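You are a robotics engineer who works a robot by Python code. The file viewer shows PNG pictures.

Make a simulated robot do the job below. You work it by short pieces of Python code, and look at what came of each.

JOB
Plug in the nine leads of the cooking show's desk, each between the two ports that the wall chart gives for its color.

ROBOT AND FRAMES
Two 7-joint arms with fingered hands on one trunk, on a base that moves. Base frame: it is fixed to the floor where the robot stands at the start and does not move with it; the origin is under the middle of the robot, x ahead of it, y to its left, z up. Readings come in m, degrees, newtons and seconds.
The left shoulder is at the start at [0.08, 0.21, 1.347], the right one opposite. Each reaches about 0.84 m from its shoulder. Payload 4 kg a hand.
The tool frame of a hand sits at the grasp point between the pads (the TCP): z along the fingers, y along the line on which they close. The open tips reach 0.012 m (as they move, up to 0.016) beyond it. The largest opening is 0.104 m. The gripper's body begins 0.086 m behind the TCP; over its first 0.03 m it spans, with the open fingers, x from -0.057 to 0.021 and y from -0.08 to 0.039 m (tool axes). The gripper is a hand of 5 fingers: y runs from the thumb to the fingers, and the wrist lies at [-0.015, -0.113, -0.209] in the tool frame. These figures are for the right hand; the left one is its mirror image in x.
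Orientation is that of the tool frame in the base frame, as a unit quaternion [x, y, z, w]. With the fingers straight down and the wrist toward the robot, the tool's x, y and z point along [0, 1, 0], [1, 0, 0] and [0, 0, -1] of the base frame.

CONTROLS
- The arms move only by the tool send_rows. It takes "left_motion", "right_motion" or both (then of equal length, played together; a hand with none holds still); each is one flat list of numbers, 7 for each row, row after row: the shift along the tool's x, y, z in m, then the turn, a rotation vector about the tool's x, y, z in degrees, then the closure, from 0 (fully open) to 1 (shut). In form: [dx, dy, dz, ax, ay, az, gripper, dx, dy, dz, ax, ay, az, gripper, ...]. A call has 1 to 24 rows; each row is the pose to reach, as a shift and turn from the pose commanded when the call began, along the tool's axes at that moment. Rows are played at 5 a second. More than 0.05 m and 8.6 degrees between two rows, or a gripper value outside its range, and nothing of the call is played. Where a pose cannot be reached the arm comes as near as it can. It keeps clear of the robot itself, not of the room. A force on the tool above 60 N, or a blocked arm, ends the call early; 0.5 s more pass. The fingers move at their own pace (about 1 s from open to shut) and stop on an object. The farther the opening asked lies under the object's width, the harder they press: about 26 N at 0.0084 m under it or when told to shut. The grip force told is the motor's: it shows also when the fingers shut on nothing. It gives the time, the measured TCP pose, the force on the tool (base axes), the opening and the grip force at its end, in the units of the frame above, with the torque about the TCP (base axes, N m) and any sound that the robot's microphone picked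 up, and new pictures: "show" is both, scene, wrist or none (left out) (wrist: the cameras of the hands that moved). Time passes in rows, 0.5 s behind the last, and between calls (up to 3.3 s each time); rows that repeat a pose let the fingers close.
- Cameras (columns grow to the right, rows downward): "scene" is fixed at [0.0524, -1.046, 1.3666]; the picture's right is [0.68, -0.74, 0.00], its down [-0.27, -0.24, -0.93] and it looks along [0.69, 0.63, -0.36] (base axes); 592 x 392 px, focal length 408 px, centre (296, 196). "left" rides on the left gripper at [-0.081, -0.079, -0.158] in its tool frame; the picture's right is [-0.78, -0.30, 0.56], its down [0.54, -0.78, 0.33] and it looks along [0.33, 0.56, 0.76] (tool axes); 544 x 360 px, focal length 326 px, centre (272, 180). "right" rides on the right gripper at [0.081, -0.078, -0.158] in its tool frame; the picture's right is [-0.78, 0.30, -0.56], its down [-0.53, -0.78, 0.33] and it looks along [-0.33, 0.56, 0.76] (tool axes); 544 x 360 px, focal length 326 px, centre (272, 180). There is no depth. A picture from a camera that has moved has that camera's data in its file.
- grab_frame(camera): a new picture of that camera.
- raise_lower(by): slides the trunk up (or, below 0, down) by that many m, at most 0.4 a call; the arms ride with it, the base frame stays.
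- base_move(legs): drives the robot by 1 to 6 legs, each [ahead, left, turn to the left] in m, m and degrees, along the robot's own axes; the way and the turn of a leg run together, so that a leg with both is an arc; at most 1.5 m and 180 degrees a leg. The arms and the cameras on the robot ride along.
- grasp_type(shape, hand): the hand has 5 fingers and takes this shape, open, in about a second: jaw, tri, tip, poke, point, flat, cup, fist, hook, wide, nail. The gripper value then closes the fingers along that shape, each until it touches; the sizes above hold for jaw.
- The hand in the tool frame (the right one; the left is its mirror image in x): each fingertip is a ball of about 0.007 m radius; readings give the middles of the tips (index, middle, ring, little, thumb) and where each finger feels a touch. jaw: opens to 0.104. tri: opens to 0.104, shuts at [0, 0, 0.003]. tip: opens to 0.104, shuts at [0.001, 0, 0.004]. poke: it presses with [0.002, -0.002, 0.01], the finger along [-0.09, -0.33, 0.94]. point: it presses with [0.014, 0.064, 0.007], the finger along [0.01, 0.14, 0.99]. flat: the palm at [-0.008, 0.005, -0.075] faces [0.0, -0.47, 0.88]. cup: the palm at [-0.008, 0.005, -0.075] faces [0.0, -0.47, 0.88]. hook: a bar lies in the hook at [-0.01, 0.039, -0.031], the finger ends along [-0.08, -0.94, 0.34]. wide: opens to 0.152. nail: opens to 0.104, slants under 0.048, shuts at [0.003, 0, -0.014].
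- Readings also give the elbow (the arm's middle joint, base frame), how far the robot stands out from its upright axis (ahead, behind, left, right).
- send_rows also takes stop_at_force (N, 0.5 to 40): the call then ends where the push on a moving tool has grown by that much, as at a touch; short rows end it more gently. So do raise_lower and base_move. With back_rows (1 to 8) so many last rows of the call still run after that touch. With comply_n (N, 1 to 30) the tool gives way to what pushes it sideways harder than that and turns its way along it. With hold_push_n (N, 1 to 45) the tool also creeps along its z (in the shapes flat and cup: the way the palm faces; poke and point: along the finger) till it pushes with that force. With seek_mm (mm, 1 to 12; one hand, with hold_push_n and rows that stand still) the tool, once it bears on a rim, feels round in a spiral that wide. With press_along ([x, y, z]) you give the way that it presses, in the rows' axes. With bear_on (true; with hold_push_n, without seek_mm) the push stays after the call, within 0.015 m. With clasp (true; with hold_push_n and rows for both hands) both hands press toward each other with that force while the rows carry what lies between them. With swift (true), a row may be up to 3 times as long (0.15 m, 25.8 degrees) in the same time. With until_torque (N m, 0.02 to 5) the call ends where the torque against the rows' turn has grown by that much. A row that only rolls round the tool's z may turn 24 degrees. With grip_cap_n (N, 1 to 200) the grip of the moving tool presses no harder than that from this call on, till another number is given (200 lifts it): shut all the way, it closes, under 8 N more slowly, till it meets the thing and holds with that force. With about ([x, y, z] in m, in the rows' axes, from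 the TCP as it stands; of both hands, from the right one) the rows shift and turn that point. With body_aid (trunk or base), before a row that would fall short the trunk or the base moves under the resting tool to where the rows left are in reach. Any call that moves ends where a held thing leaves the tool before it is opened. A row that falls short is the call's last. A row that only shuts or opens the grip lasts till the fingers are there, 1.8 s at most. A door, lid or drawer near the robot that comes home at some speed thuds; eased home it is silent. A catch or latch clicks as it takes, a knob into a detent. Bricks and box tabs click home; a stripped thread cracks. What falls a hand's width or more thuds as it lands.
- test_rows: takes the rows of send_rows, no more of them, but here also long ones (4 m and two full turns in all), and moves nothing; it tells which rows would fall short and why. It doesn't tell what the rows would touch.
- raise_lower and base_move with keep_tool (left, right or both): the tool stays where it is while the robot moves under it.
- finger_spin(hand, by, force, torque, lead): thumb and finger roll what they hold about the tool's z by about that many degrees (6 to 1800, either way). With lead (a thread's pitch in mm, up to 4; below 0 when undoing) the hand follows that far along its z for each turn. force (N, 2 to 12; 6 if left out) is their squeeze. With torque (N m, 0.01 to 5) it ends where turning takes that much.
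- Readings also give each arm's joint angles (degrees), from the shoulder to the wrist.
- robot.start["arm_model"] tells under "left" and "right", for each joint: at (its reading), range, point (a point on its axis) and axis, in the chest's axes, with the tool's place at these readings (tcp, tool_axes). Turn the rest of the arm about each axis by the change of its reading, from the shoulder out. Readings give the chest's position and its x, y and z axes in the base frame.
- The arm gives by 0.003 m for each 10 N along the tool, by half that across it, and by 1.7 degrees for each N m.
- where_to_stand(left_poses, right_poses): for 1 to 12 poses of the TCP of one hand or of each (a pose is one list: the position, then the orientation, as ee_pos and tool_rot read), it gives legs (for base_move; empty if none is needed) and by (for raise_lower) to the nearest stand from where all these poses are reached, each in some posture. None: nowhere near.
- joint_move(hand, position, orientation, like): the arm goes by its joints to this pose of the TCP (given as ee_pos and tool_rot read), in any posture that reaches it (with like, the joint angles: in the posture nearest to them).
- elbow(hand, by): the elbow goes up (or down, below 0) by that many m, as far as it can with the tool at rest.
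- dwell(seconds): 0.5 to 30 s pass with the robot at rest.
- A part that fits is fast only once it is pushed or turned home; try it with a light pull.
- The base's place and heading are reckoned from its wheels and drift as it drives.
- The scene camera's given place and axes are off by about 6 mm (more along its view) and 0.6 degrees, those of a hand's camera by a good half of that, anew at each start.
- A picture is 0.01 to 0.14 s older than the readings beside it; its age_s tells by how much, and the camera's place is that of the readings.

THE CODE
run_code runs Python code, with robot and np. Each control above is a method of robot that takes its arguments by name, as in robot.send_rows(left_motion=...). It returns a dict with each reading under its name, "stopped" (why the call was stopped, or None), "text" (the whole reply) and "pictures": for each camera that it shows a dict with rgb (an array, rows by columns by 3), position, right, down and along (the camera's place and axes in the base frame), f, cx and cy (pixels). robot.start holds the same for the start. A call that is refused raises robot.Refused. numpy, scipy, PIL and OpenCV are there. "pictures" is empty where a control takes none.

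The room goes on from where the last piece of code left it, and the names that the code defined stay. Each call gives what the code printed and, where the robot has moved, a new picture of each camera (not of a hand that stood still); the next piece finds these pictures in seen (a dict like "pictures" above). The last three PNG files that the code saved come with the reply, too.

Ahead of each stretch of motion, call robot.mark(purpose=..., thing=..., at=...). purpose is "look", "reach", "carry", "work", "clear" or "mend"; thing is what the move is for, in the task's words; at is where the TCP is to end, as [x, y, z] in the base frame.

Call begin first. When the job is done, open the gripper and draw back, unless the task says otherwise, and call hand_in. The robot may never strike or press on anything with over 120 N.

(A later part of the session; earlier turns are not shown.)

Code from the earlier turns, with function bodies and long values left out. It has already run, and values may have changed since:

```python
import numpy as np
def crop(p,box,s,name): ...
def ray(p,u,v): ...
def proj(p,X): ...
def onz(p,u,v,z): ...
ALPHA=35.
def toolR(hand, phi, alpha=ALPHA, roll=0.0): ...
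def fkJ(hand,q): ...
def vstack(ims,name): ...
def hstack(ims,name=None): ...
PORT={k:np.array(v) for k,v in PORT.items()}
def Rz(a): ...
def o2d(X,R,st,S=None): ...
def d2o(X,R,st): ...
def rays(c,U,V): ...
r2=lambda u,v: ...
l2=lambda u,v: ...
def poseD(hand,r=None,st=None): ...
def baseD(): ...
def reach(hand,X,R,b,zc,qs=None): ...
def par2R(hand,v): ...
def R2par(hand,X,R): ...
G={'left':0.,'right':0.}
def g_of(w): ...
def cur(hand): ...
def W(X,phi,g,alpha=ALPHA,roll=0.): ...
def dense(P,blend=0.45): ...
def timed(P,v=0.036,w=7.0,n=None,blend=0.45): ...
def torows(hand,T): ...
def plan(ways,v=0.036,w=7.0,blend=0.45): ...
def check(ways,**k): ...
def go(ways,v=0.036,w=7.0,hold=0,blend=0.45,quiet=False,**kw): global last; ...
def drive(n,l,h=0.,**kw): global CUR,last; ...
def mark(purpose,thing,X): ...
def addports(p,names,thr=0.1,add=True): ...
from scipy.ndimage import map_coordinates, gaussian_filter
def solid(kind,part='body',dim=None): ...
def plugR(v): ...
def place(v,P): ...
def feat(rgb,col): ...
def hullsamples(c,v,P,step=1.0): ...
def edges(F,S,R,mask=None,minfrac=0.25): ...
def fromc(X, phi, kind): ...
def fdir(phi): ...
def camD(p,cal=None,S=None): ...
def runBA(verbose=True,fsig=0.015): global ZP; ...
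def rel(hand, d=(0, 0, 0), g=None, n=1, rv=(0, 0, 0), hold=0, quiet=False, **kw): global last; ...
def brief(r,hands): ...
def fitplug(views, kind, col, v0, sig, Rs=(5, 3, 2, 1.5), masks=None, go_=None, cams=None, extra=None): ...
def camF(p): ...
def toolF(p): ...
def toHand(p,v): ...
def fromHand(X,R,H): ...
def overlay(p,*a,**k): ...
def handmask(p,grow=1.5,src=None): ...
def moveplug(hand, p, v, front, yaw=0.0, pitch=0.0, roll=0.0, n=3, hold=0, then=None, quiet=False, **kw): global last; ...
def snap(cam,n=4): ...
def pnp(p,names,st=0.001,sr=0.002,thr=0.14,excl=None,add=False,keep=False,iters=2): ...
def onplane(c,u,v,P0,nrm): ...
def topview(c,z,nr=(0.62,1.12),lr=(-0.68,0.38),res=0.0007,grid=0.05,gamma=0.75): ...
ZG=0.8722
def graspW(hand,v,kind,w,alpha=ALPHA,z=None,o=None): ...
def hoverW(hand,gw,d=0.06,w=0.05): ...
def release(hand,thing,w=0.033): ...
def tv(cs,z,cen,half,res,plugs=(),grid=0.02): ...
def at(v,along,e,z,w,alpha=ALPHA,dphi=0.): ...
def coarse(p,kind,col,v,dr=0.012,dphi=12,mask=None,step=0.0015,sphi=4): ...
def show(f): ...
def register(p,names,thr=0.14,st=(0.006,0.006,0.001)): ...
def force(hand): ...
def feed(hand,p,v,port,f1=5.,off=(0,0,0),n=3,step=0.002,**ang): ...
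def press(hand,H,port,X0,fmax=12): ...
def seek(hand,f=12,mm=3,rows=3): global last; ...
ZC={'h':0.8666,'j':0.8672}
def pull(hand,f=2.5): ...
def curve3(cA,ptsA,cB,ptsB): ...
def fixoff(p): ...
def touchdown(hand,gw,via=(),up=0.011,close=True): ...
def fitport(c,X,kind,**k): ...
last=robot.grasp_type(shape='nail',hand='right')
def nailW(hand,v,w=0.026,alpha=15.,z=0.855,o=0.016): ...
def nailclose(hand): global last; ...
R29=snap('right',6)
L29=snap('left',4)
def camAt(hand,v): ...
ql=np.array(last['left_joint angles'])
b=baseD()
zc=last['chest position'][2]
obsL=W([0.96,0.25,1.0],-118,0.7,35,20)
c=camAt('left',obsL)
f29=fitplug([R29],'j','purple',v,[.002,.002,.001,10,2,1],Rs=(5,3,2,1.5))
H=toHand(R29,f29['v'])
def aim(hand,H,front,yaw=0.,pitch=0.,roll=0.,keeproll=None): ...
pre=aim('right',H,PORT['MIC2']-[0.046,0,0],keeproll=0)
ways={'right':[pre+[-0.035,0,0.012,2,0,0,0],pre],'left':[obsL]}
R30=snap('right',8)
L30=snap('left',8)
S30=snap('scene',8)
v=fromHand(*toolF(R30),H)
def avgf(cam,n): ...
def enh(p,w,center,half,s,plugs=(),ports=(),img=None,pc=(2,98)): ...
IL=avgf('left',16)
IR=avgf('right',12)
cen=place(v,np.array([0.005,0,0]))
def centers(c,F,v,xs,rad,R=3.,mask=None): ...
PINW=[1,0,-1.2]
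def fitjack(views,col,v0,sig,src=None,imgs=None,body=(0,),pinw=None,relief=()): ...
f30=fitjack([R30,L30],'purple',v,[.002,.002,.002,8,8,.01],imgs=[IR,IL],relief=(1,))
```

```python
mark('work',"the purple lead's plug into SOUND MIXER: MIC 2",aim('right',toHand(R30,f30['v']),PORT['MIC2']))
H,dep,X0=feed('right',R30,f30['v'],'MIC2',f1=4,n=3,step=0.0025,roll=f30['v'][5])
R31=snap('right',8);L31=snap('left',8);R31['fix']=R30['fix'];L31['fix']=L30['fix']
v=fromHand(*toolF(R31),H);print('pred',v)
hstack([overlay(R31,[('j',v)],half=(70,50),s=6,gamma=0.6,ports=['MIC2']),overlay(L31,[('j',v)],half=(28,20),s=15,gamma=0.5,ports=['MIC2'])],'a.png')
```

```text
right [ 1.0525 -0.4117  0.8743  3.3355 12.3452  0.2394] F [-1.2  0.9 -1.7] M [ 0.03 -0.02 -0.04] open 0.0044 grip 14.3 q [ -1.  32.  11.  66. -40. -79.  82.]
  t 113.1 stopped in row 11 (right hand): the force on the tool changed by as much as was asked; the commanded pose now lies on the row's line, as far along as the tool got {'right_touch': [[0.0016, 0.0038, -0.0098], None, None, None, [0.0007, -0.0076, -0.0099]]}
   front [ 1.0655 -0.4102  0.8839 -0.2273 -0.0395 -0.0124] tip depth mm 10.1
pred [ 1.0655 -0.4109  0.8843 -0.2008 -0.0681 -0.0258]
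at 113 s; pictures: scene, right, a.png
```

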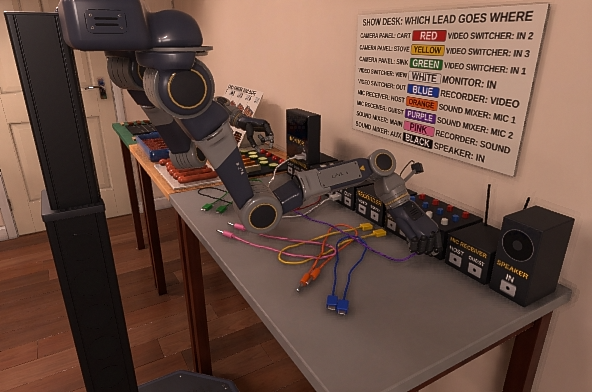

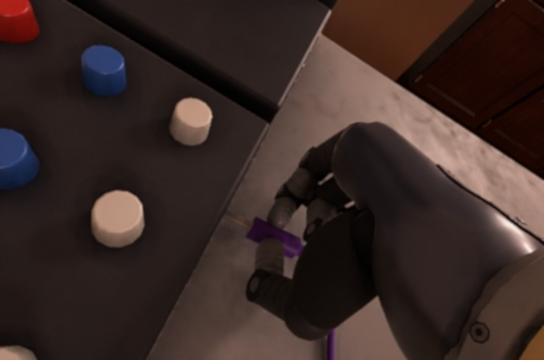

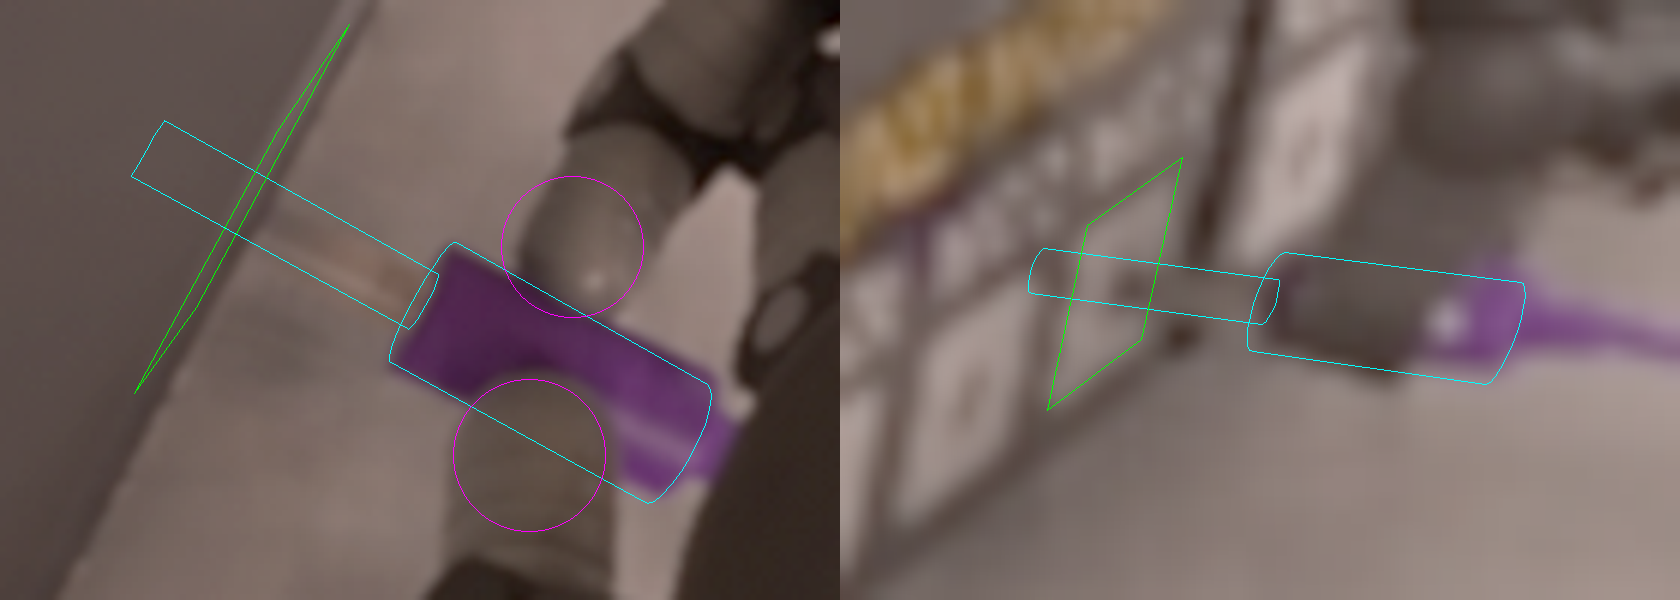

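```python
def push(hand,d,corr=(0,0),f=12,step=0.002,**kw):
    global last
    X,R=poseD(hand);pts=[(0.0005,corr[0],corr[1])]+[(a,corr[0],corr[1]) for a in np.linspace(0,d,int(np.ceil(d/step))+1)[1:]]
    last=robot.send_rows(**{hand+'_motion':[float(a) for q in pts for a in [*(R.T@q),0,0,0,G[hand]]]},stop_at_force=f,**kw);brief(last,[hand])
    print('   went',np.round((poseD(hand)[0]-X)*1e3,1));return last.get('heard')
hd=push('right',0.027,(0.0007,-0.0015),grip_cap_n=22)
X,R=poseD('right');print(fromHand(X+X0,R,H))
R32=snap('right',8);L32=snap('left',8);R32['fix']=R30['fix'];L32['fix']=L30['fix']
v=fromHand(*toolF(R32),H);print('pred',v)
hstack([overlay(R32,[('j',v)],half=(70,50),s=6,gamma=0.6,ports=['MIC2']),overlay(L32,[('j',v)],half=(28,20),s=15,gamma=0.5,ports=['MIC2'])],'a.png')
```

```text
right [ 1.0607 -0.41    0.8734  3.325  12.472   0.1402] F [-3.7  0.2  2.2] M [ 0.02 -0.   -0.06] open 0.0041 grip 22.1 q [ -0.  34.  11.  63. -40. -78.  84.]
  t 115.6 stopped in row 10 (right hand): the force on the tool changed by as much as was asked; the commanded pose now lies on the row's line, as far along as the tool got {'right_touch': [[0.0021, 0.0034, -0.0096], None, None, None, [0.0009, -0.0079, -0.0107]]}
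   went [ 8.2  1.6 -0.9]
[ 1.0737 -0.4086  0.883  -0.2383  0.0932 -0.1035]
pred [ 1.0748 -0.4091  0.8825 -0.3097  0.1166 -0.0238]
at 116 s; pictures: scene, right, a.png
```

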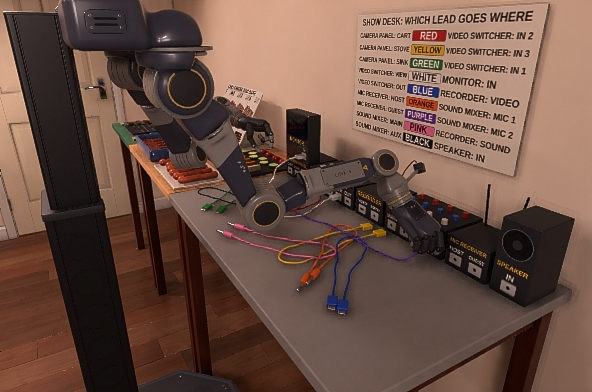

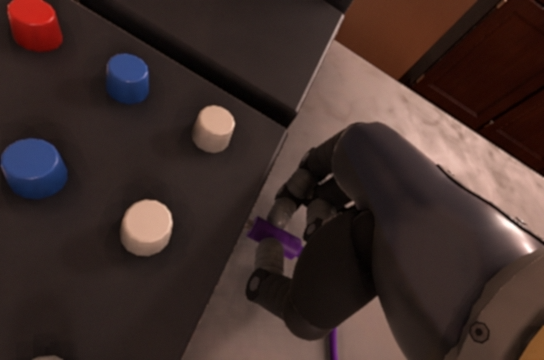

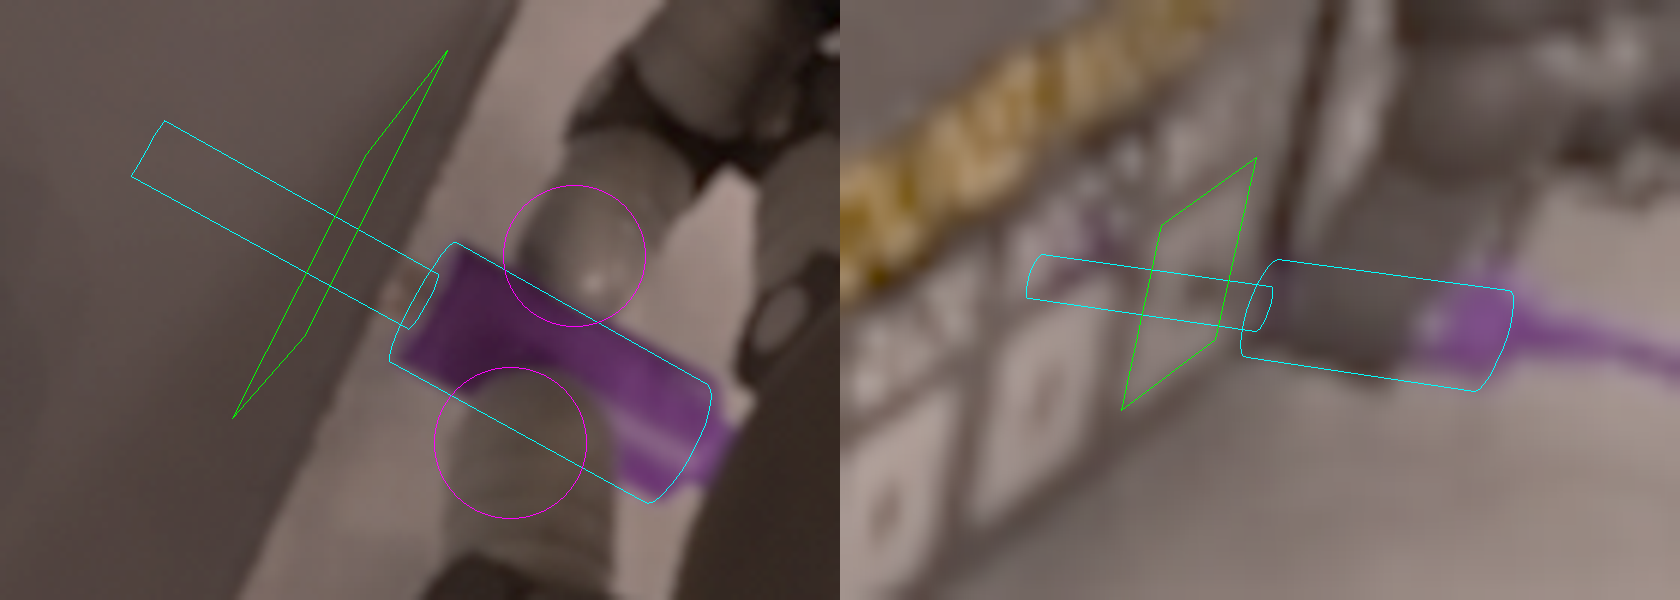

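```python
hd=push('right',0.021,(0.0,0.0006),f=16,grip_cap_n=200)
X,R=poseD('right');print(fromHand(X+X0,R,H),last['right_fingertips'][0],last['right_fingertips'][4])
R32=snap('right',8);L32=snap('left',8);R32['fix']=R30['fix'];L32['fix']=L30['fix']
v=fromHand(*toolF(R32),H);print('pred',v)
hstack([overlay(R32,[('j',v)],half=(70,50),s=6,gamma=0.6,ports=['MIC2']),overlay(L32,[('j',v)],half=(28,20),s=15,gamma=0.5,ports=['MIC2'])],'a.png')
```

```text
right [ 1.0735 -0.4106  0.8722  3.2103 12.3574  0.1386] F [-6.4  3.   2.9] M [-0.01 -0.14 -0.06] open 0.0034 grip 26.0 q [ -0.  37.  10.  59. -41. -77.  85.]
  t 118.7 stopped in row 12 (right hand): the force on the tool changed by as much as was asked; the commanded pose now lies on the row's line, as far along as the tool got {'right_touch': [[0.0023, 0.0052, -0.009], None, None, None, [0.0004, -0.0083, -0.01]], 'heard': 'snap'}
   went [12.7 -0.5 -1.2]
[ 1.0864 -0.4091  0.8818 -0.3527 -0.0211 -0.1122] [0.0031, 0.0087, -0.0134] [0.0011, -0.0127, -0.0155]
pred [ 1.0863 -0.4093  0.8832 -0.4942 -0.0957  0.0078]
at 119 s; pictures: scene, right, a.png
```

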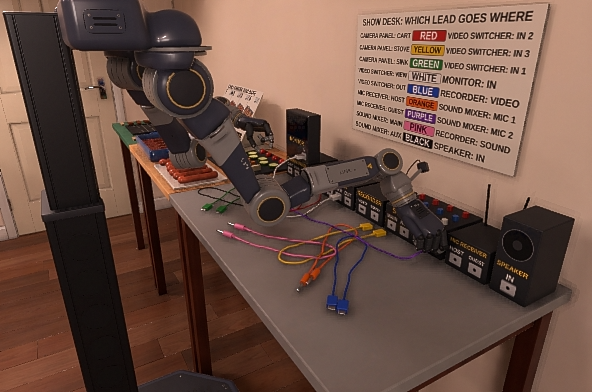

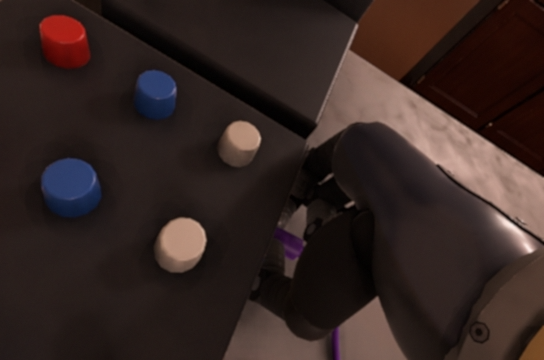

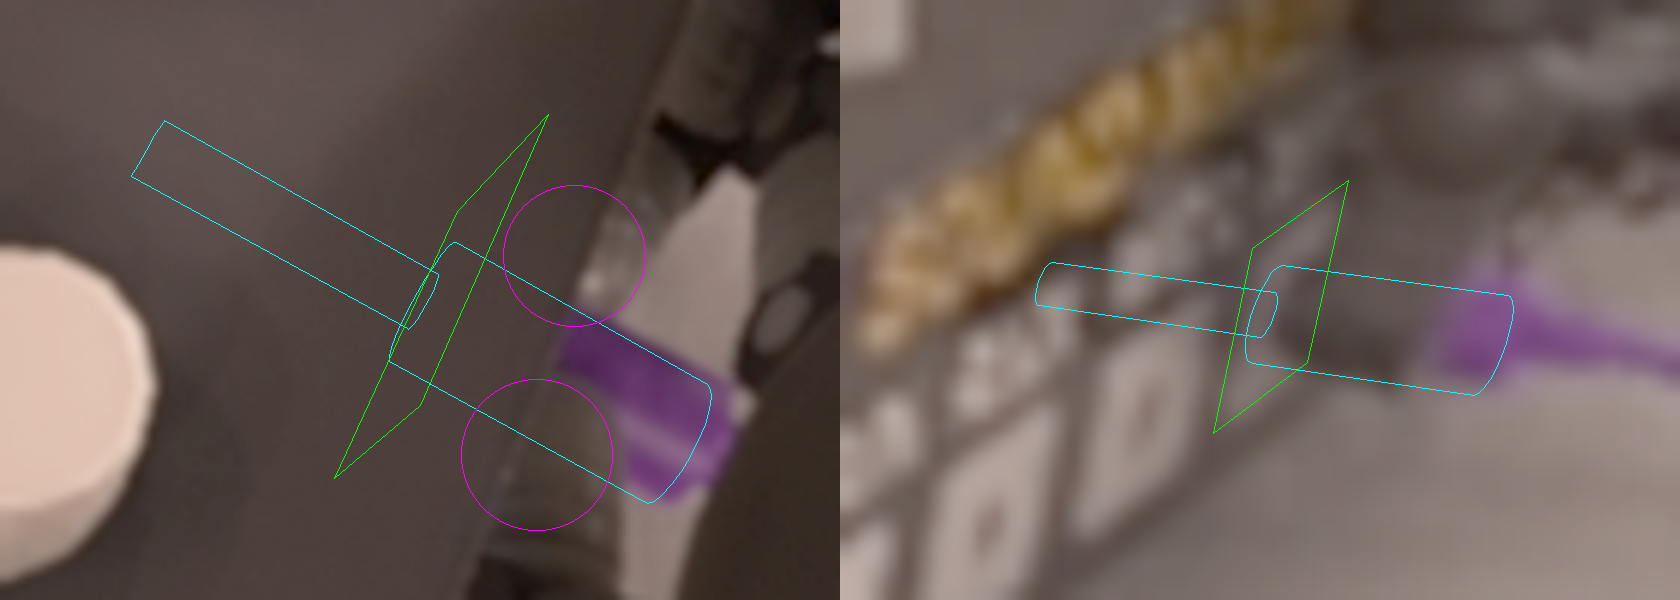

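```python
ok=pull('right')
L33=snap('left',6);pnp(L33,['IN1','IN2','IN3','OUT','VIDEO','SOUND','MAIN'])
c=camF(L33);a=onz(c,398,303,ZC['j']);t=onz(c,363,338,ZC['j']);print(a,t)
v0=fromc(a,np.degrees(np.arctan2(*(t-a)[[1,0]])),'j')
fB=fitplug([L33],'j','purple',coarse(L33,'j','purple',v0,0.02),[.004,.004,.0003,10,1,1],Rs=(3,2,1.5));show(fB)
overlay(L33,[('j',fB['v'])],half=(140,100),s=5).save('a.png')
topview(c,0.866,(0.72,1.1),(-0.2,0.3),0.0004).save('b.png')
```

```text
pull from -6.5 to [ 1.5  1.  -1.6] moved mm -2.0 stopped None
pnp left [('IN2', 0.08), ('IN3', 0.09), ('VIDEO', 0.08), ('SOUND', 0.09), ('MAIN', 0.09)] dropped [('IN1', 0.57), ('OUT', 0.47)] fix [-0.1 -0.5  0. ] [-0.05  0.    0.  ] res [0.03 0.08 0.07 0.17 0.19]
[0.9221 0.1465 0.8672] [0.927  0.1948 0.8672]
[ 0.9267  0.1656  0.8672 86.3258 -0.0454  0.0052] med 0.13 n 77 bias [0.28] sd [0.1 0.4 0.3] [0.8 1.  1. ]
at 120 s; pictures: scene, a.png, b.png
```

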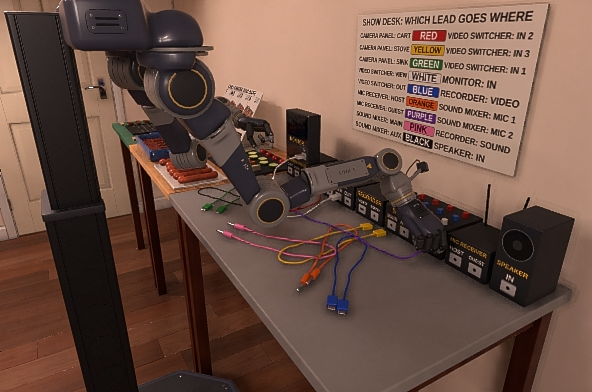

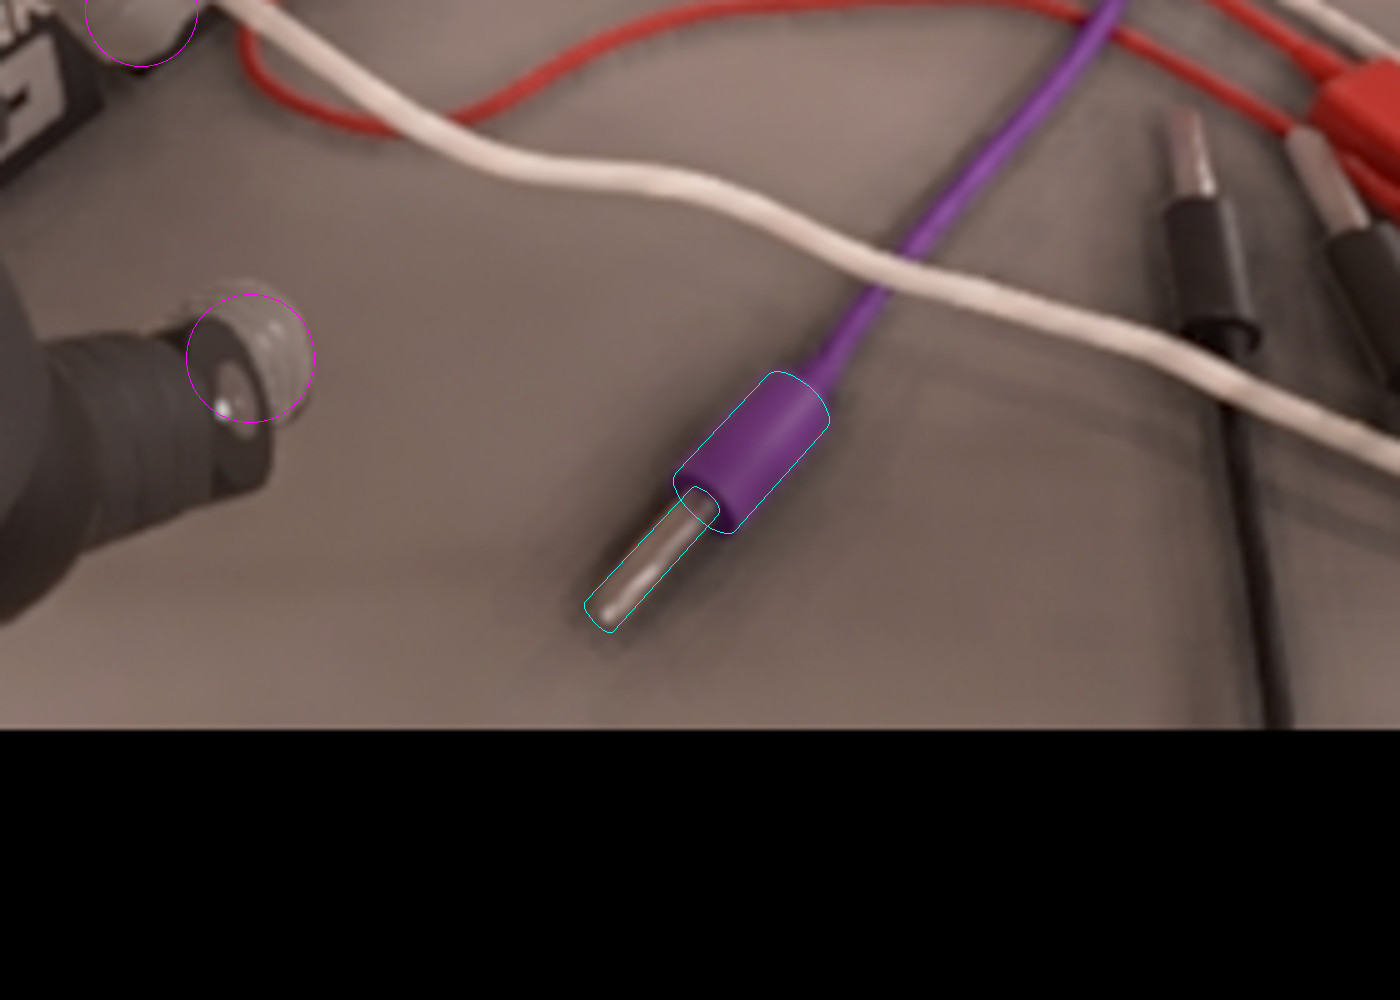

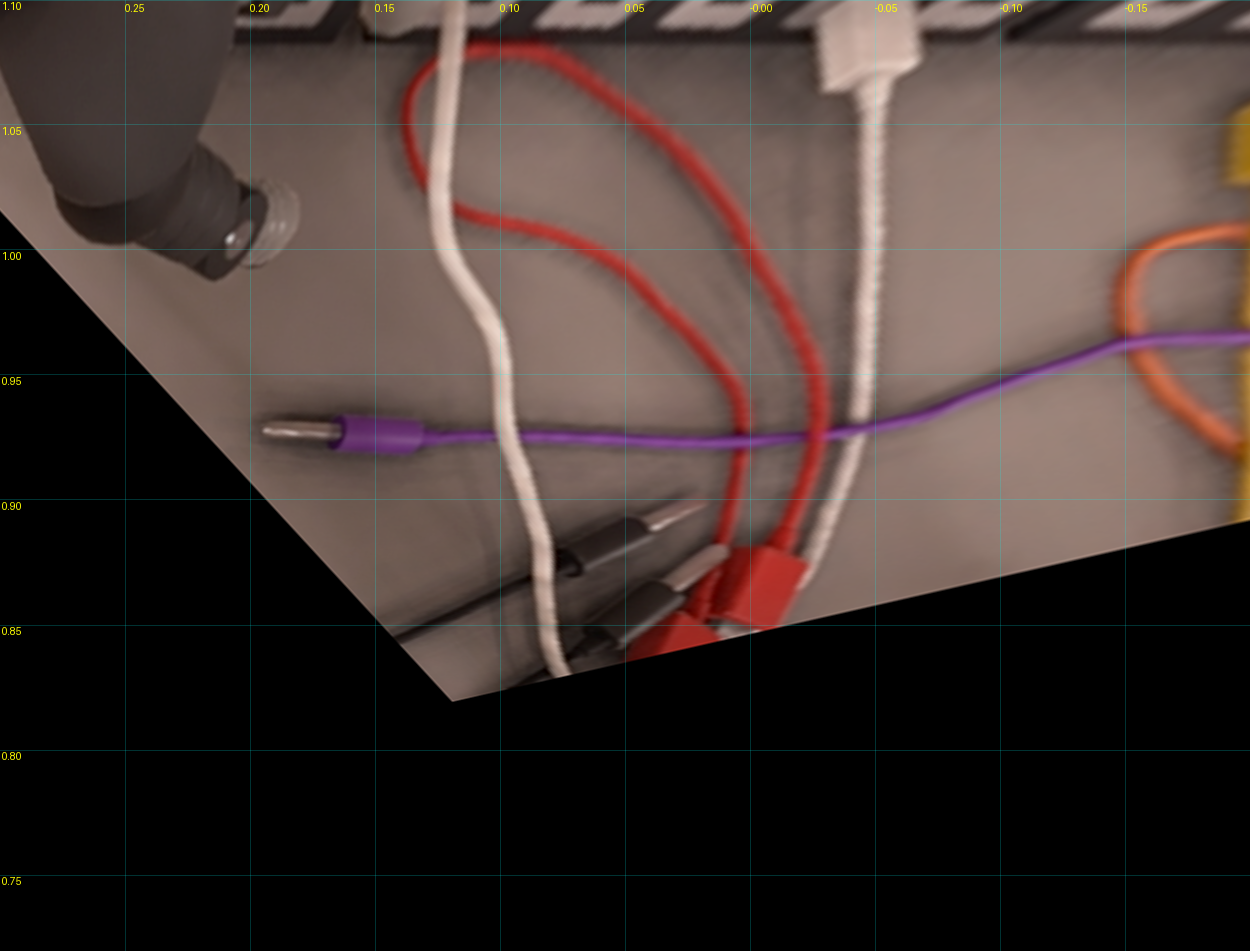

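```python
pnp(L29,['IN1','IN2','IN3','OUT','VIDEO','SOUND','SINK'])
c=camF(L29);print(onz(c,503,267,0.868),onz(c,496,302,0.868))
fR1=fitplug([L29],'h','red',coarse(L29,'h','red',fromc(onz(c,503,268,0.8666),160,'h'),0.008,dphi=24),[.004,.004,.002,10,6,10],Rs=(3,2,1.5));show(fR1)
fR2=fitplug([L29],'h','red',coarse(L29,'h','red',fromc(onz(c,496,303,0.8666),150,'h'),0.008,dphi=24),[.004,.004,.002,10,6,10],Rs=(3,2,1.5));show(fR2)
hstack([overlay(L29,[('h',fR1['v']),('h',fR2['v'])],center=place(fR1['v'],np.array([0,0.01,0])),half=(50,70),s=7,gamma=0.6),overlay(L29,[],center=place(fR1['v'],np.array([0,0.01,0])),half=(50,70),s=7,gamma=0.6)],'a.png')
tv([camF(L29),camF(L33)],0.8645,(0.88,0.02),0.10,0.00025,[('h',fR1['v']),('h',fR2['v'])]).save('b.png')
S33=snap('scene',6);overlay(S33,[('h',fR1['v']),('h',fR2['v'])],half=(40,25),s=16).save('c.png')
ql=np.array(last['left_joint angles']);b=baseD();zc=last['chest position'][2]
for phi in(-195,-205):
    for al in (35,25): print(phi,al,reach('left',[0.87,0,0.873],toolR('left',phi,al),b,zc,ql))
print(reach('left',[1.067,0.076,0.889],toolR('left',0,30),b,zc,ql))
```

```text
pnp left [('IN1', 0.08), ('IN2', 0.1), ('IN3', 0.09), ('VIDEO', 0.09), ('SOUND', 0.1), ('SINK', 0.11)] dropped [('OUT', 0.17)] fix [ 0.4 -0.7 -0.7] [ 0.05  0.01 -0.  ] res [0.13 0.16 0.03 0.06 0.09 0.08]
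[0.8667 0.0013 0.868 ] [0.8381 0.0338 0.868 ]
[  0.8515   0.0009   0.8662 163.1644  -1.633  -20.1254] med 0.22 n 58 bias [-0.43] sd [0.3 1.5 1.8] [2.  2.8 3.4]
[  0.8266   0.0387   0.8644 155.2566  -7.5401   3.1711] med 0.14 n 82 bias [-0.22] sd [0.3 1.3 1.9] [2.1 3.6 8.9]
-195 35 (array([ 10.1937,  51.961 , -62.4363,  40.8539,  89.5563, -99.9617, -67.7537]), np.float64(3.536743957380592e-16), np.float64(15.038251196017015), array([0.7691, 0.2199, 1.0901]))
-195 25 (array([ 18.2049,  48.0563, -64.4778,  55.5764,  84.7621, -94.7792, -66.7168]), np.float64(1.4233655352334435e-16), np.float64(20.220752718748315), array([0.7462, 0.2467, 1.0753]))
-205 35 (array([   3.7663,   55.4678,  -64.0731,   33.5783,   90.1338, -103.7655,  -76.2152]), np.float64(1.8560693350338582e-16), np.float64(11.234492498837412), array([0.7857, 0.1955, 1.105 ]))
-205 25 (array([ 13.5619,  52.7843, -69.1804,  49.8322,  89.5134, -96.9904, -74.5566]), np.float64(3.170112729046425e-16), np.float64(18.009623209236167), array([0.769 , 0.2348, 1.0952]))
(array([-35.0276,  35.0461,  16.2625,  59.341 , -54.497 , -83.4519, 122.7562]), np.float64(1.6017149606931072e-16), np.float64(31.548119547050874), array([0.67  , 0.0674, 1.0255]))
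at 120 s; pictures: a.png, b.png, c.png
```

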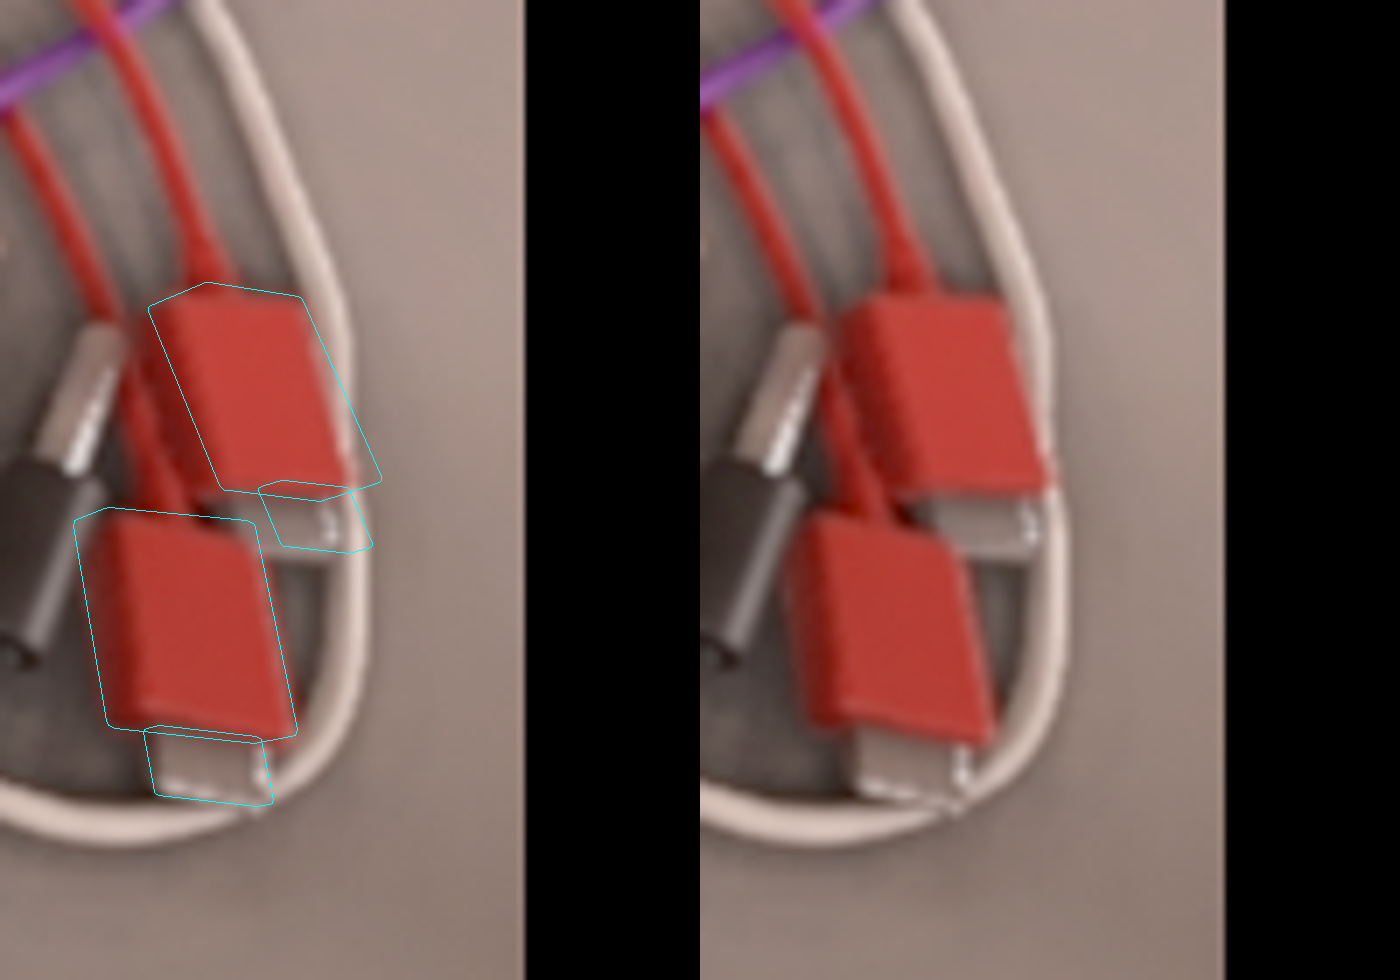

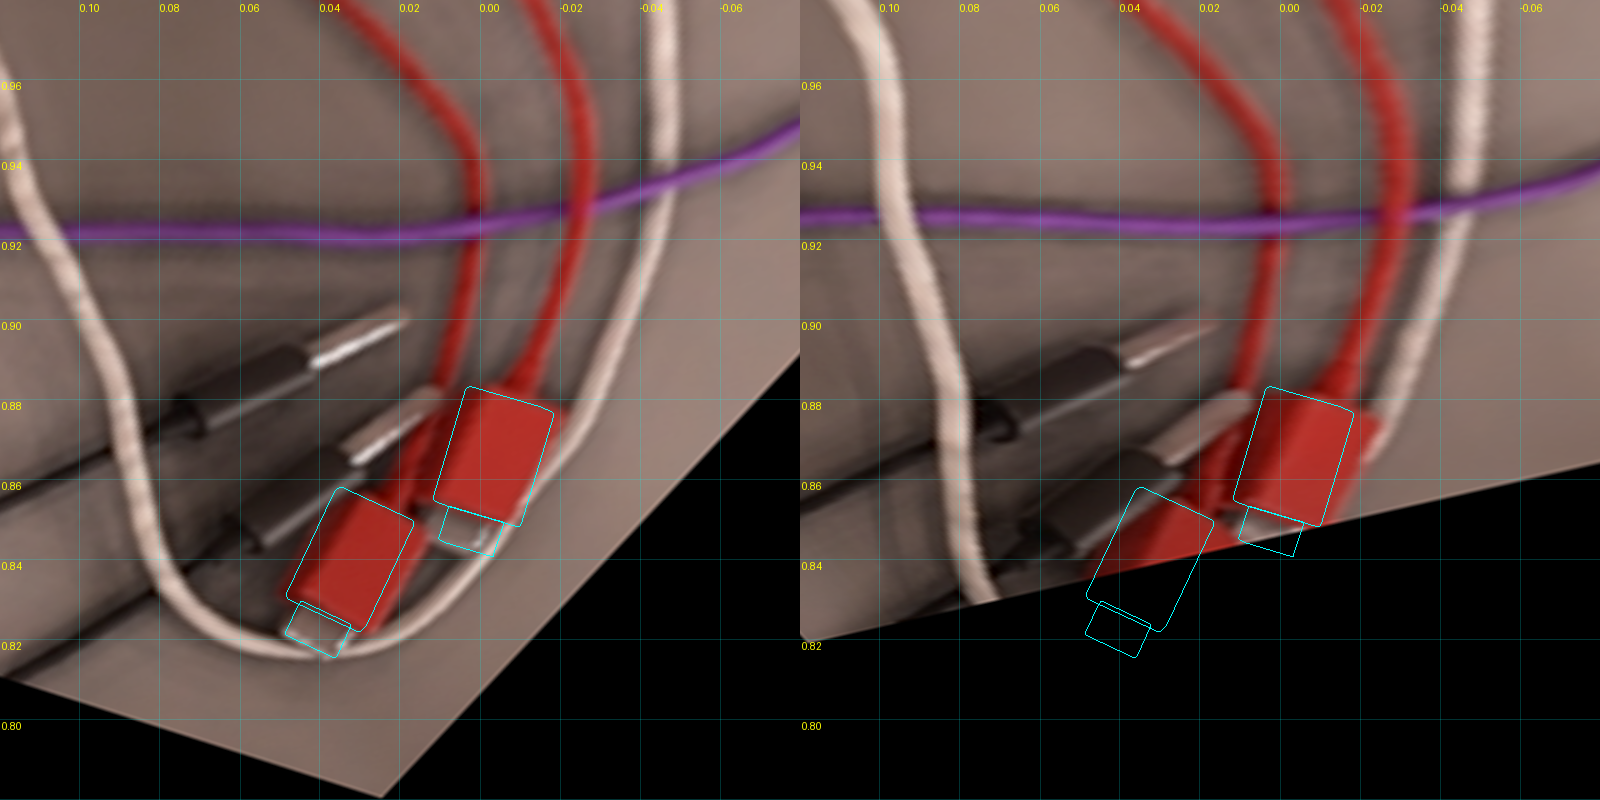

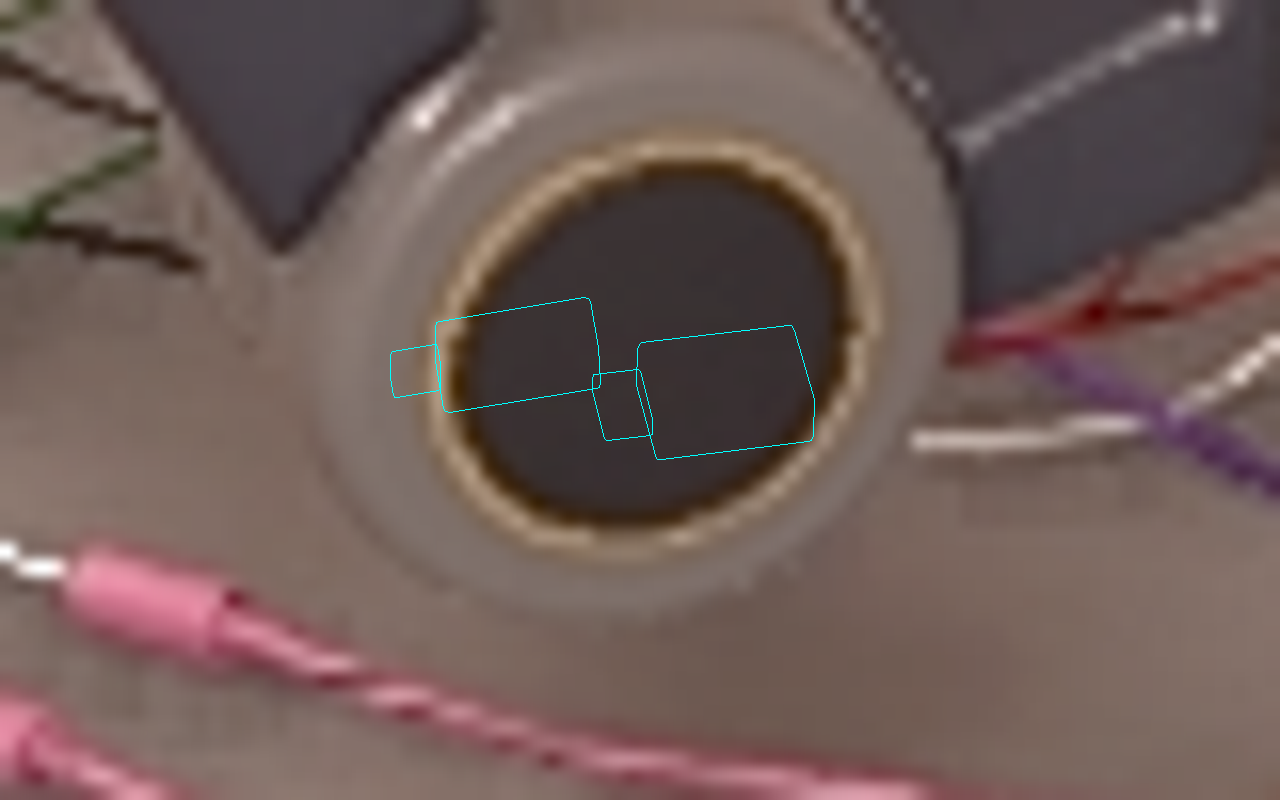

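```python
vR=fromc([0.8655,-0.001,0.8666],-203,'h')
def at(v,along,e,z,w,alpha=ALPHA,dphi=0.):
    X=np.array(v[:3])+(along-0.0035*np.sin(np.radians(alpha)))*fdir(v[3])+e*fdir(v[3]+90);X[2]=z;return W(X,v[3]+dphi,g_of(w),alpha)
release('right',"the purple lead's plug in MIC 2",0.028)
hvL=at(vR,-0.058,0,0.915,0.014,25)
obsR=W([0.95,-0.27,1.0],112,g_of(0.028),35,-20)
c0=cur('right')
ways={'right':[c0+[-0.012,0,0.06,0,0,0,0],W([0.98,-0.36,0.99],40,g_of(0.028),22,-5),obsR],'left':[W([0.93,0.10,1.03],-165,0.8,28,5),hvL+[0,0.01,0.07,0,0,0,0],hvL]}
t=check(ways)
if 'every row is in reach' in t['text']:
    mark('reach',"the red lead's plug",at(vR,-0.016,0,ZG,0.03,25))
    go(ways,hold=1)
    L34=snap('left',6);R34=snap('right',6)
    pnp(R34,['CART','STOVE','SINK','IN1','IN2','IN3','OUT'])
    tv([camF(L34),camF(R34)],0.8645,(0.88,0.02),0.10,0.00025,[('h',vR)]).save('b.png')
    crop(L34,(200,90,460,330),5,'a.png')
```

```text
20 rows: every row is in reach
left fingertips at the last pose, as now bent (base frame): [[0.859, -0.284, 0.913], [0.899, -0.284, 0.955], [0.915, -0.294, 0.956], [0.926, -0.301, 0.957], [0.889, -0.251, 0.913]]
right fingertips at the last pose, as now bent (base frame): [[0.859, -0.525, 1.017], [0.831, -0.556, 1.029], [0.829, -0.575, 1.027], [0.83, -0.589, 1.024], [0.818, -0.53, 1.003]]
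right [  0.9509  -0.2689   0.9994 111.7583  34.875  -20.1925] F [ 1.  -0.6 -0.3] M [ 0.02 -0.   -0.01] open 0.0279 grip 0.1 q [ 20.  20.  17.  91.  61. -98. -36.]
left [   0.9075   -0.0185    0.9146 -203.0032   25.1172   -0.0179] F [ 0.5 -0.2 -0.8] M [-0.01 -0.    0.01] open 0.013 grip 0.0 q [   7.   56.  -58.   45.   86. -102.  -72.]
  t 126.9  
pnp right [('IN2', 0.08), ('OUT', 0.07)] dropped [('CART', 4.53), ('STOVE', 0.0), ('SINK', 5.88), ('IN1', 0.59), ('IN3', 0.25)] fix [ 0.2 -0.2 -0. ] [-0.02 -0.01 -0.02] res [0.03 0.03]
at 127 s; pictures: scene, right, left, b.png, a.png
```

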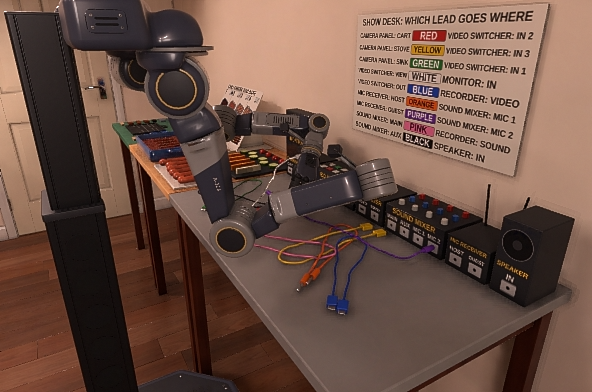

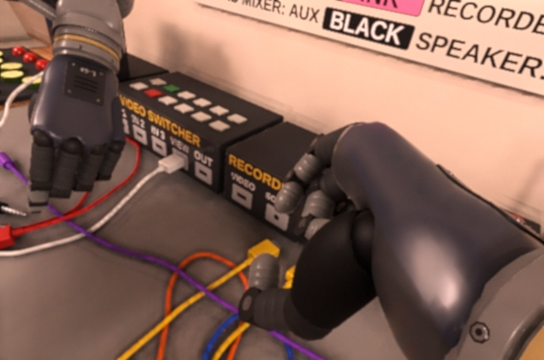

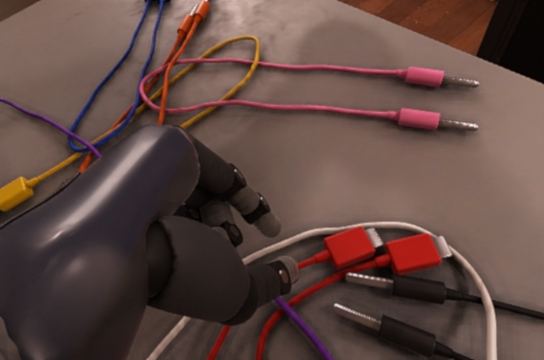

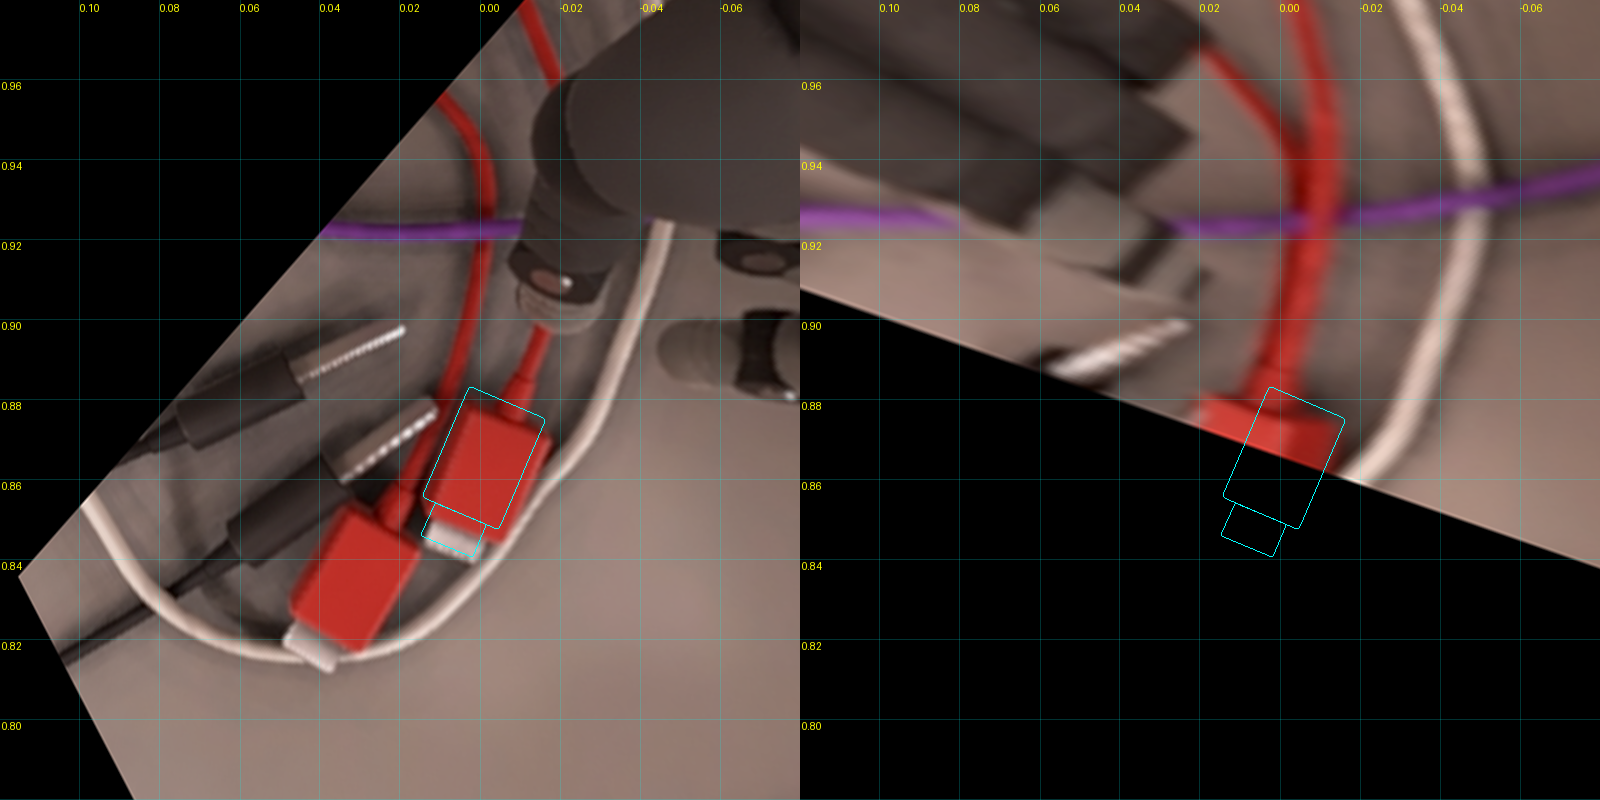

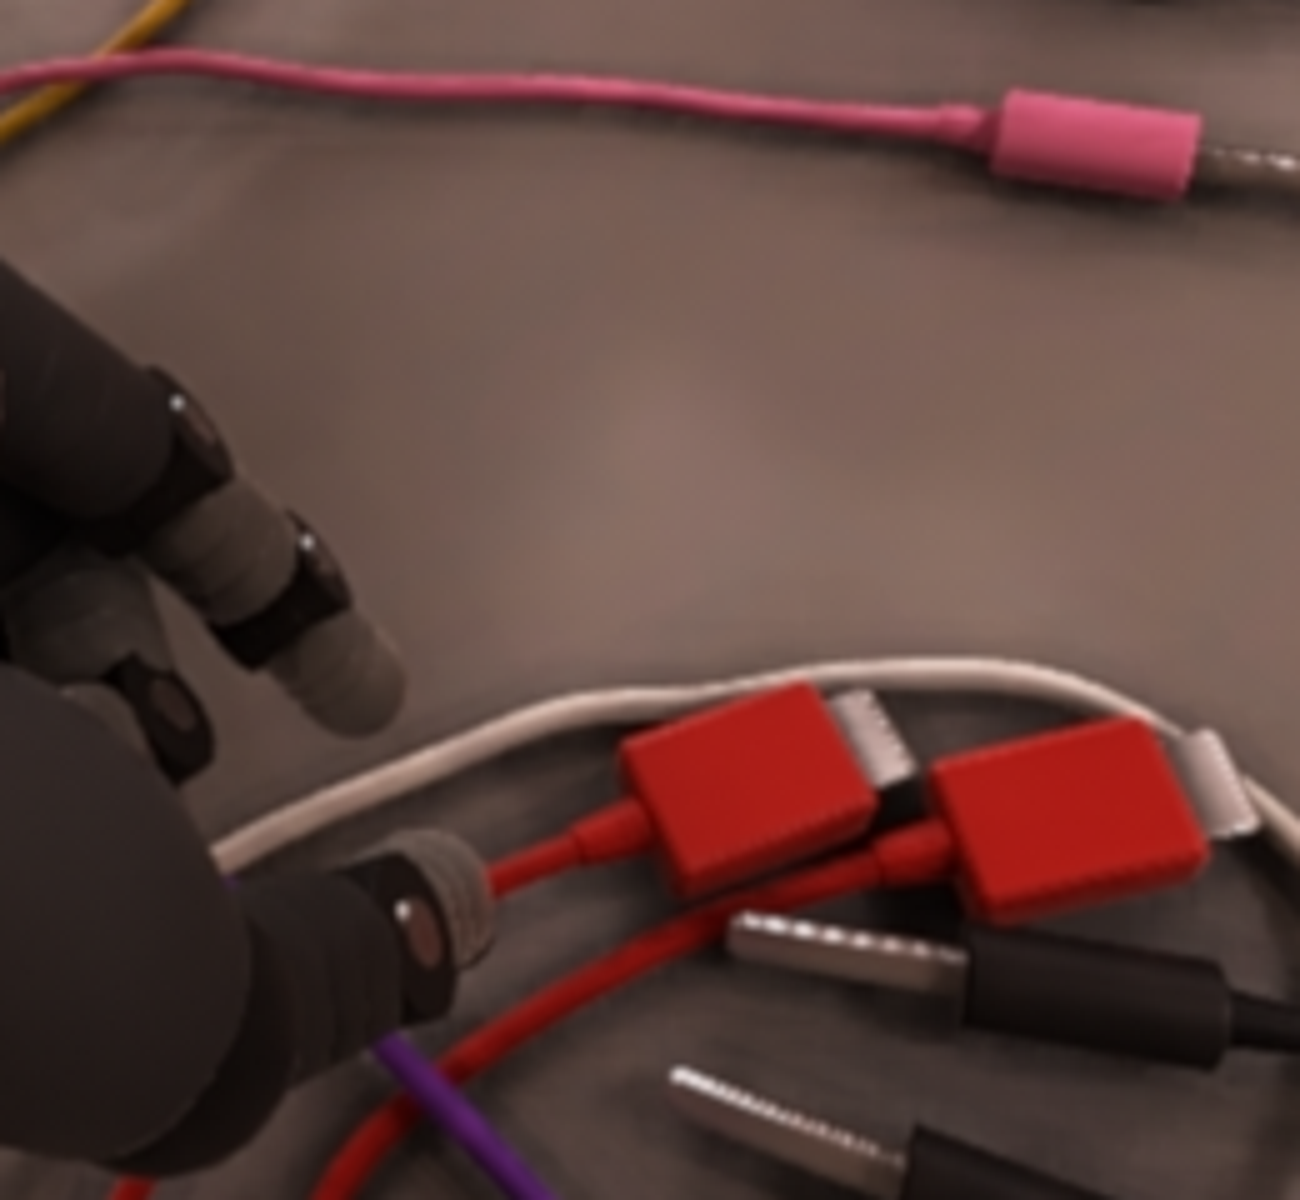

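```python
fa=fitplug([L34],'h','red',coarse(L34,'h','red',vR,0.006,dphi=8),[.004,.004,.0005,10,4,4],Rs=(3,2,1.5));show(fa)
fb=fitplug([L34,L29,L33,R34],'h','red',fa['v'],[.004,.004,.003,10,6,6],Rs=(4,3,2,1.5));show(fb)
hstack([overlay(p,[('h',fb['v'])],half=(40,40),s=5,pts=fb['pts'][j],gamma=0.6) for j,p in enumerate([L34,L29,L33,R34])],'a.png')
c=camF(L34);v=fa['v']
def loc(v,X): d=X-v[:3];return np.round([d@fdir(v[3]),d@fdir(v[3]+90)],4)
for nm,ps,z in [('white',[(220,858),(350,795),(500,725),(620,702)],0.8635),('redleft',[(410,1110),(500,1040),(620,965),(720,920)],0.8635),('own',[(500,882),(580,843)],0.868),('pin',[(732,935)],0.867),('purple',[(390,1050),(430,1095)],0.868)]:
    print(nm,[loc(v,onz(c,200+u/5,90+w/5,z)) for u,w in ps])
```

```text
[   0.8493    0.0048    0.865  -202.031    -5.6515   -1.8988] med 0.11 n 119 bias [-0.38] sd [0.2 0.1 0.5] [1.  2.9 3. ]
[   0.8498    0.0048    0.8648 -200.7225  -11.2032   -2.247 ] med 0.2 n 181 bias [-0.4   0.11 -0.56 -0.38] sd [0.2 0.1 0.3] [0.8 2.  2.5]
white [array([-0.0886,  0.0196]), array([-0.0675,  0.0213]), array([-0.0429,  0.0229]), array([-0.0251,  0.0194])]
redleft [array([-0.0738, -0.0233]), array([-0.0593, -0.0193]), array([-0.0405, -0.0159]), array([-0.0255, -0.0153])]
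own [array([-0.0516, -0.0007]), array([-0.0392,  0.0003])]
pin [array([-0.0253, -0.0186])]
purple [array([-0.0734, -0.0163]), array([-0.0703, -0.0235])]
at 127 s; pictures: a.png
```

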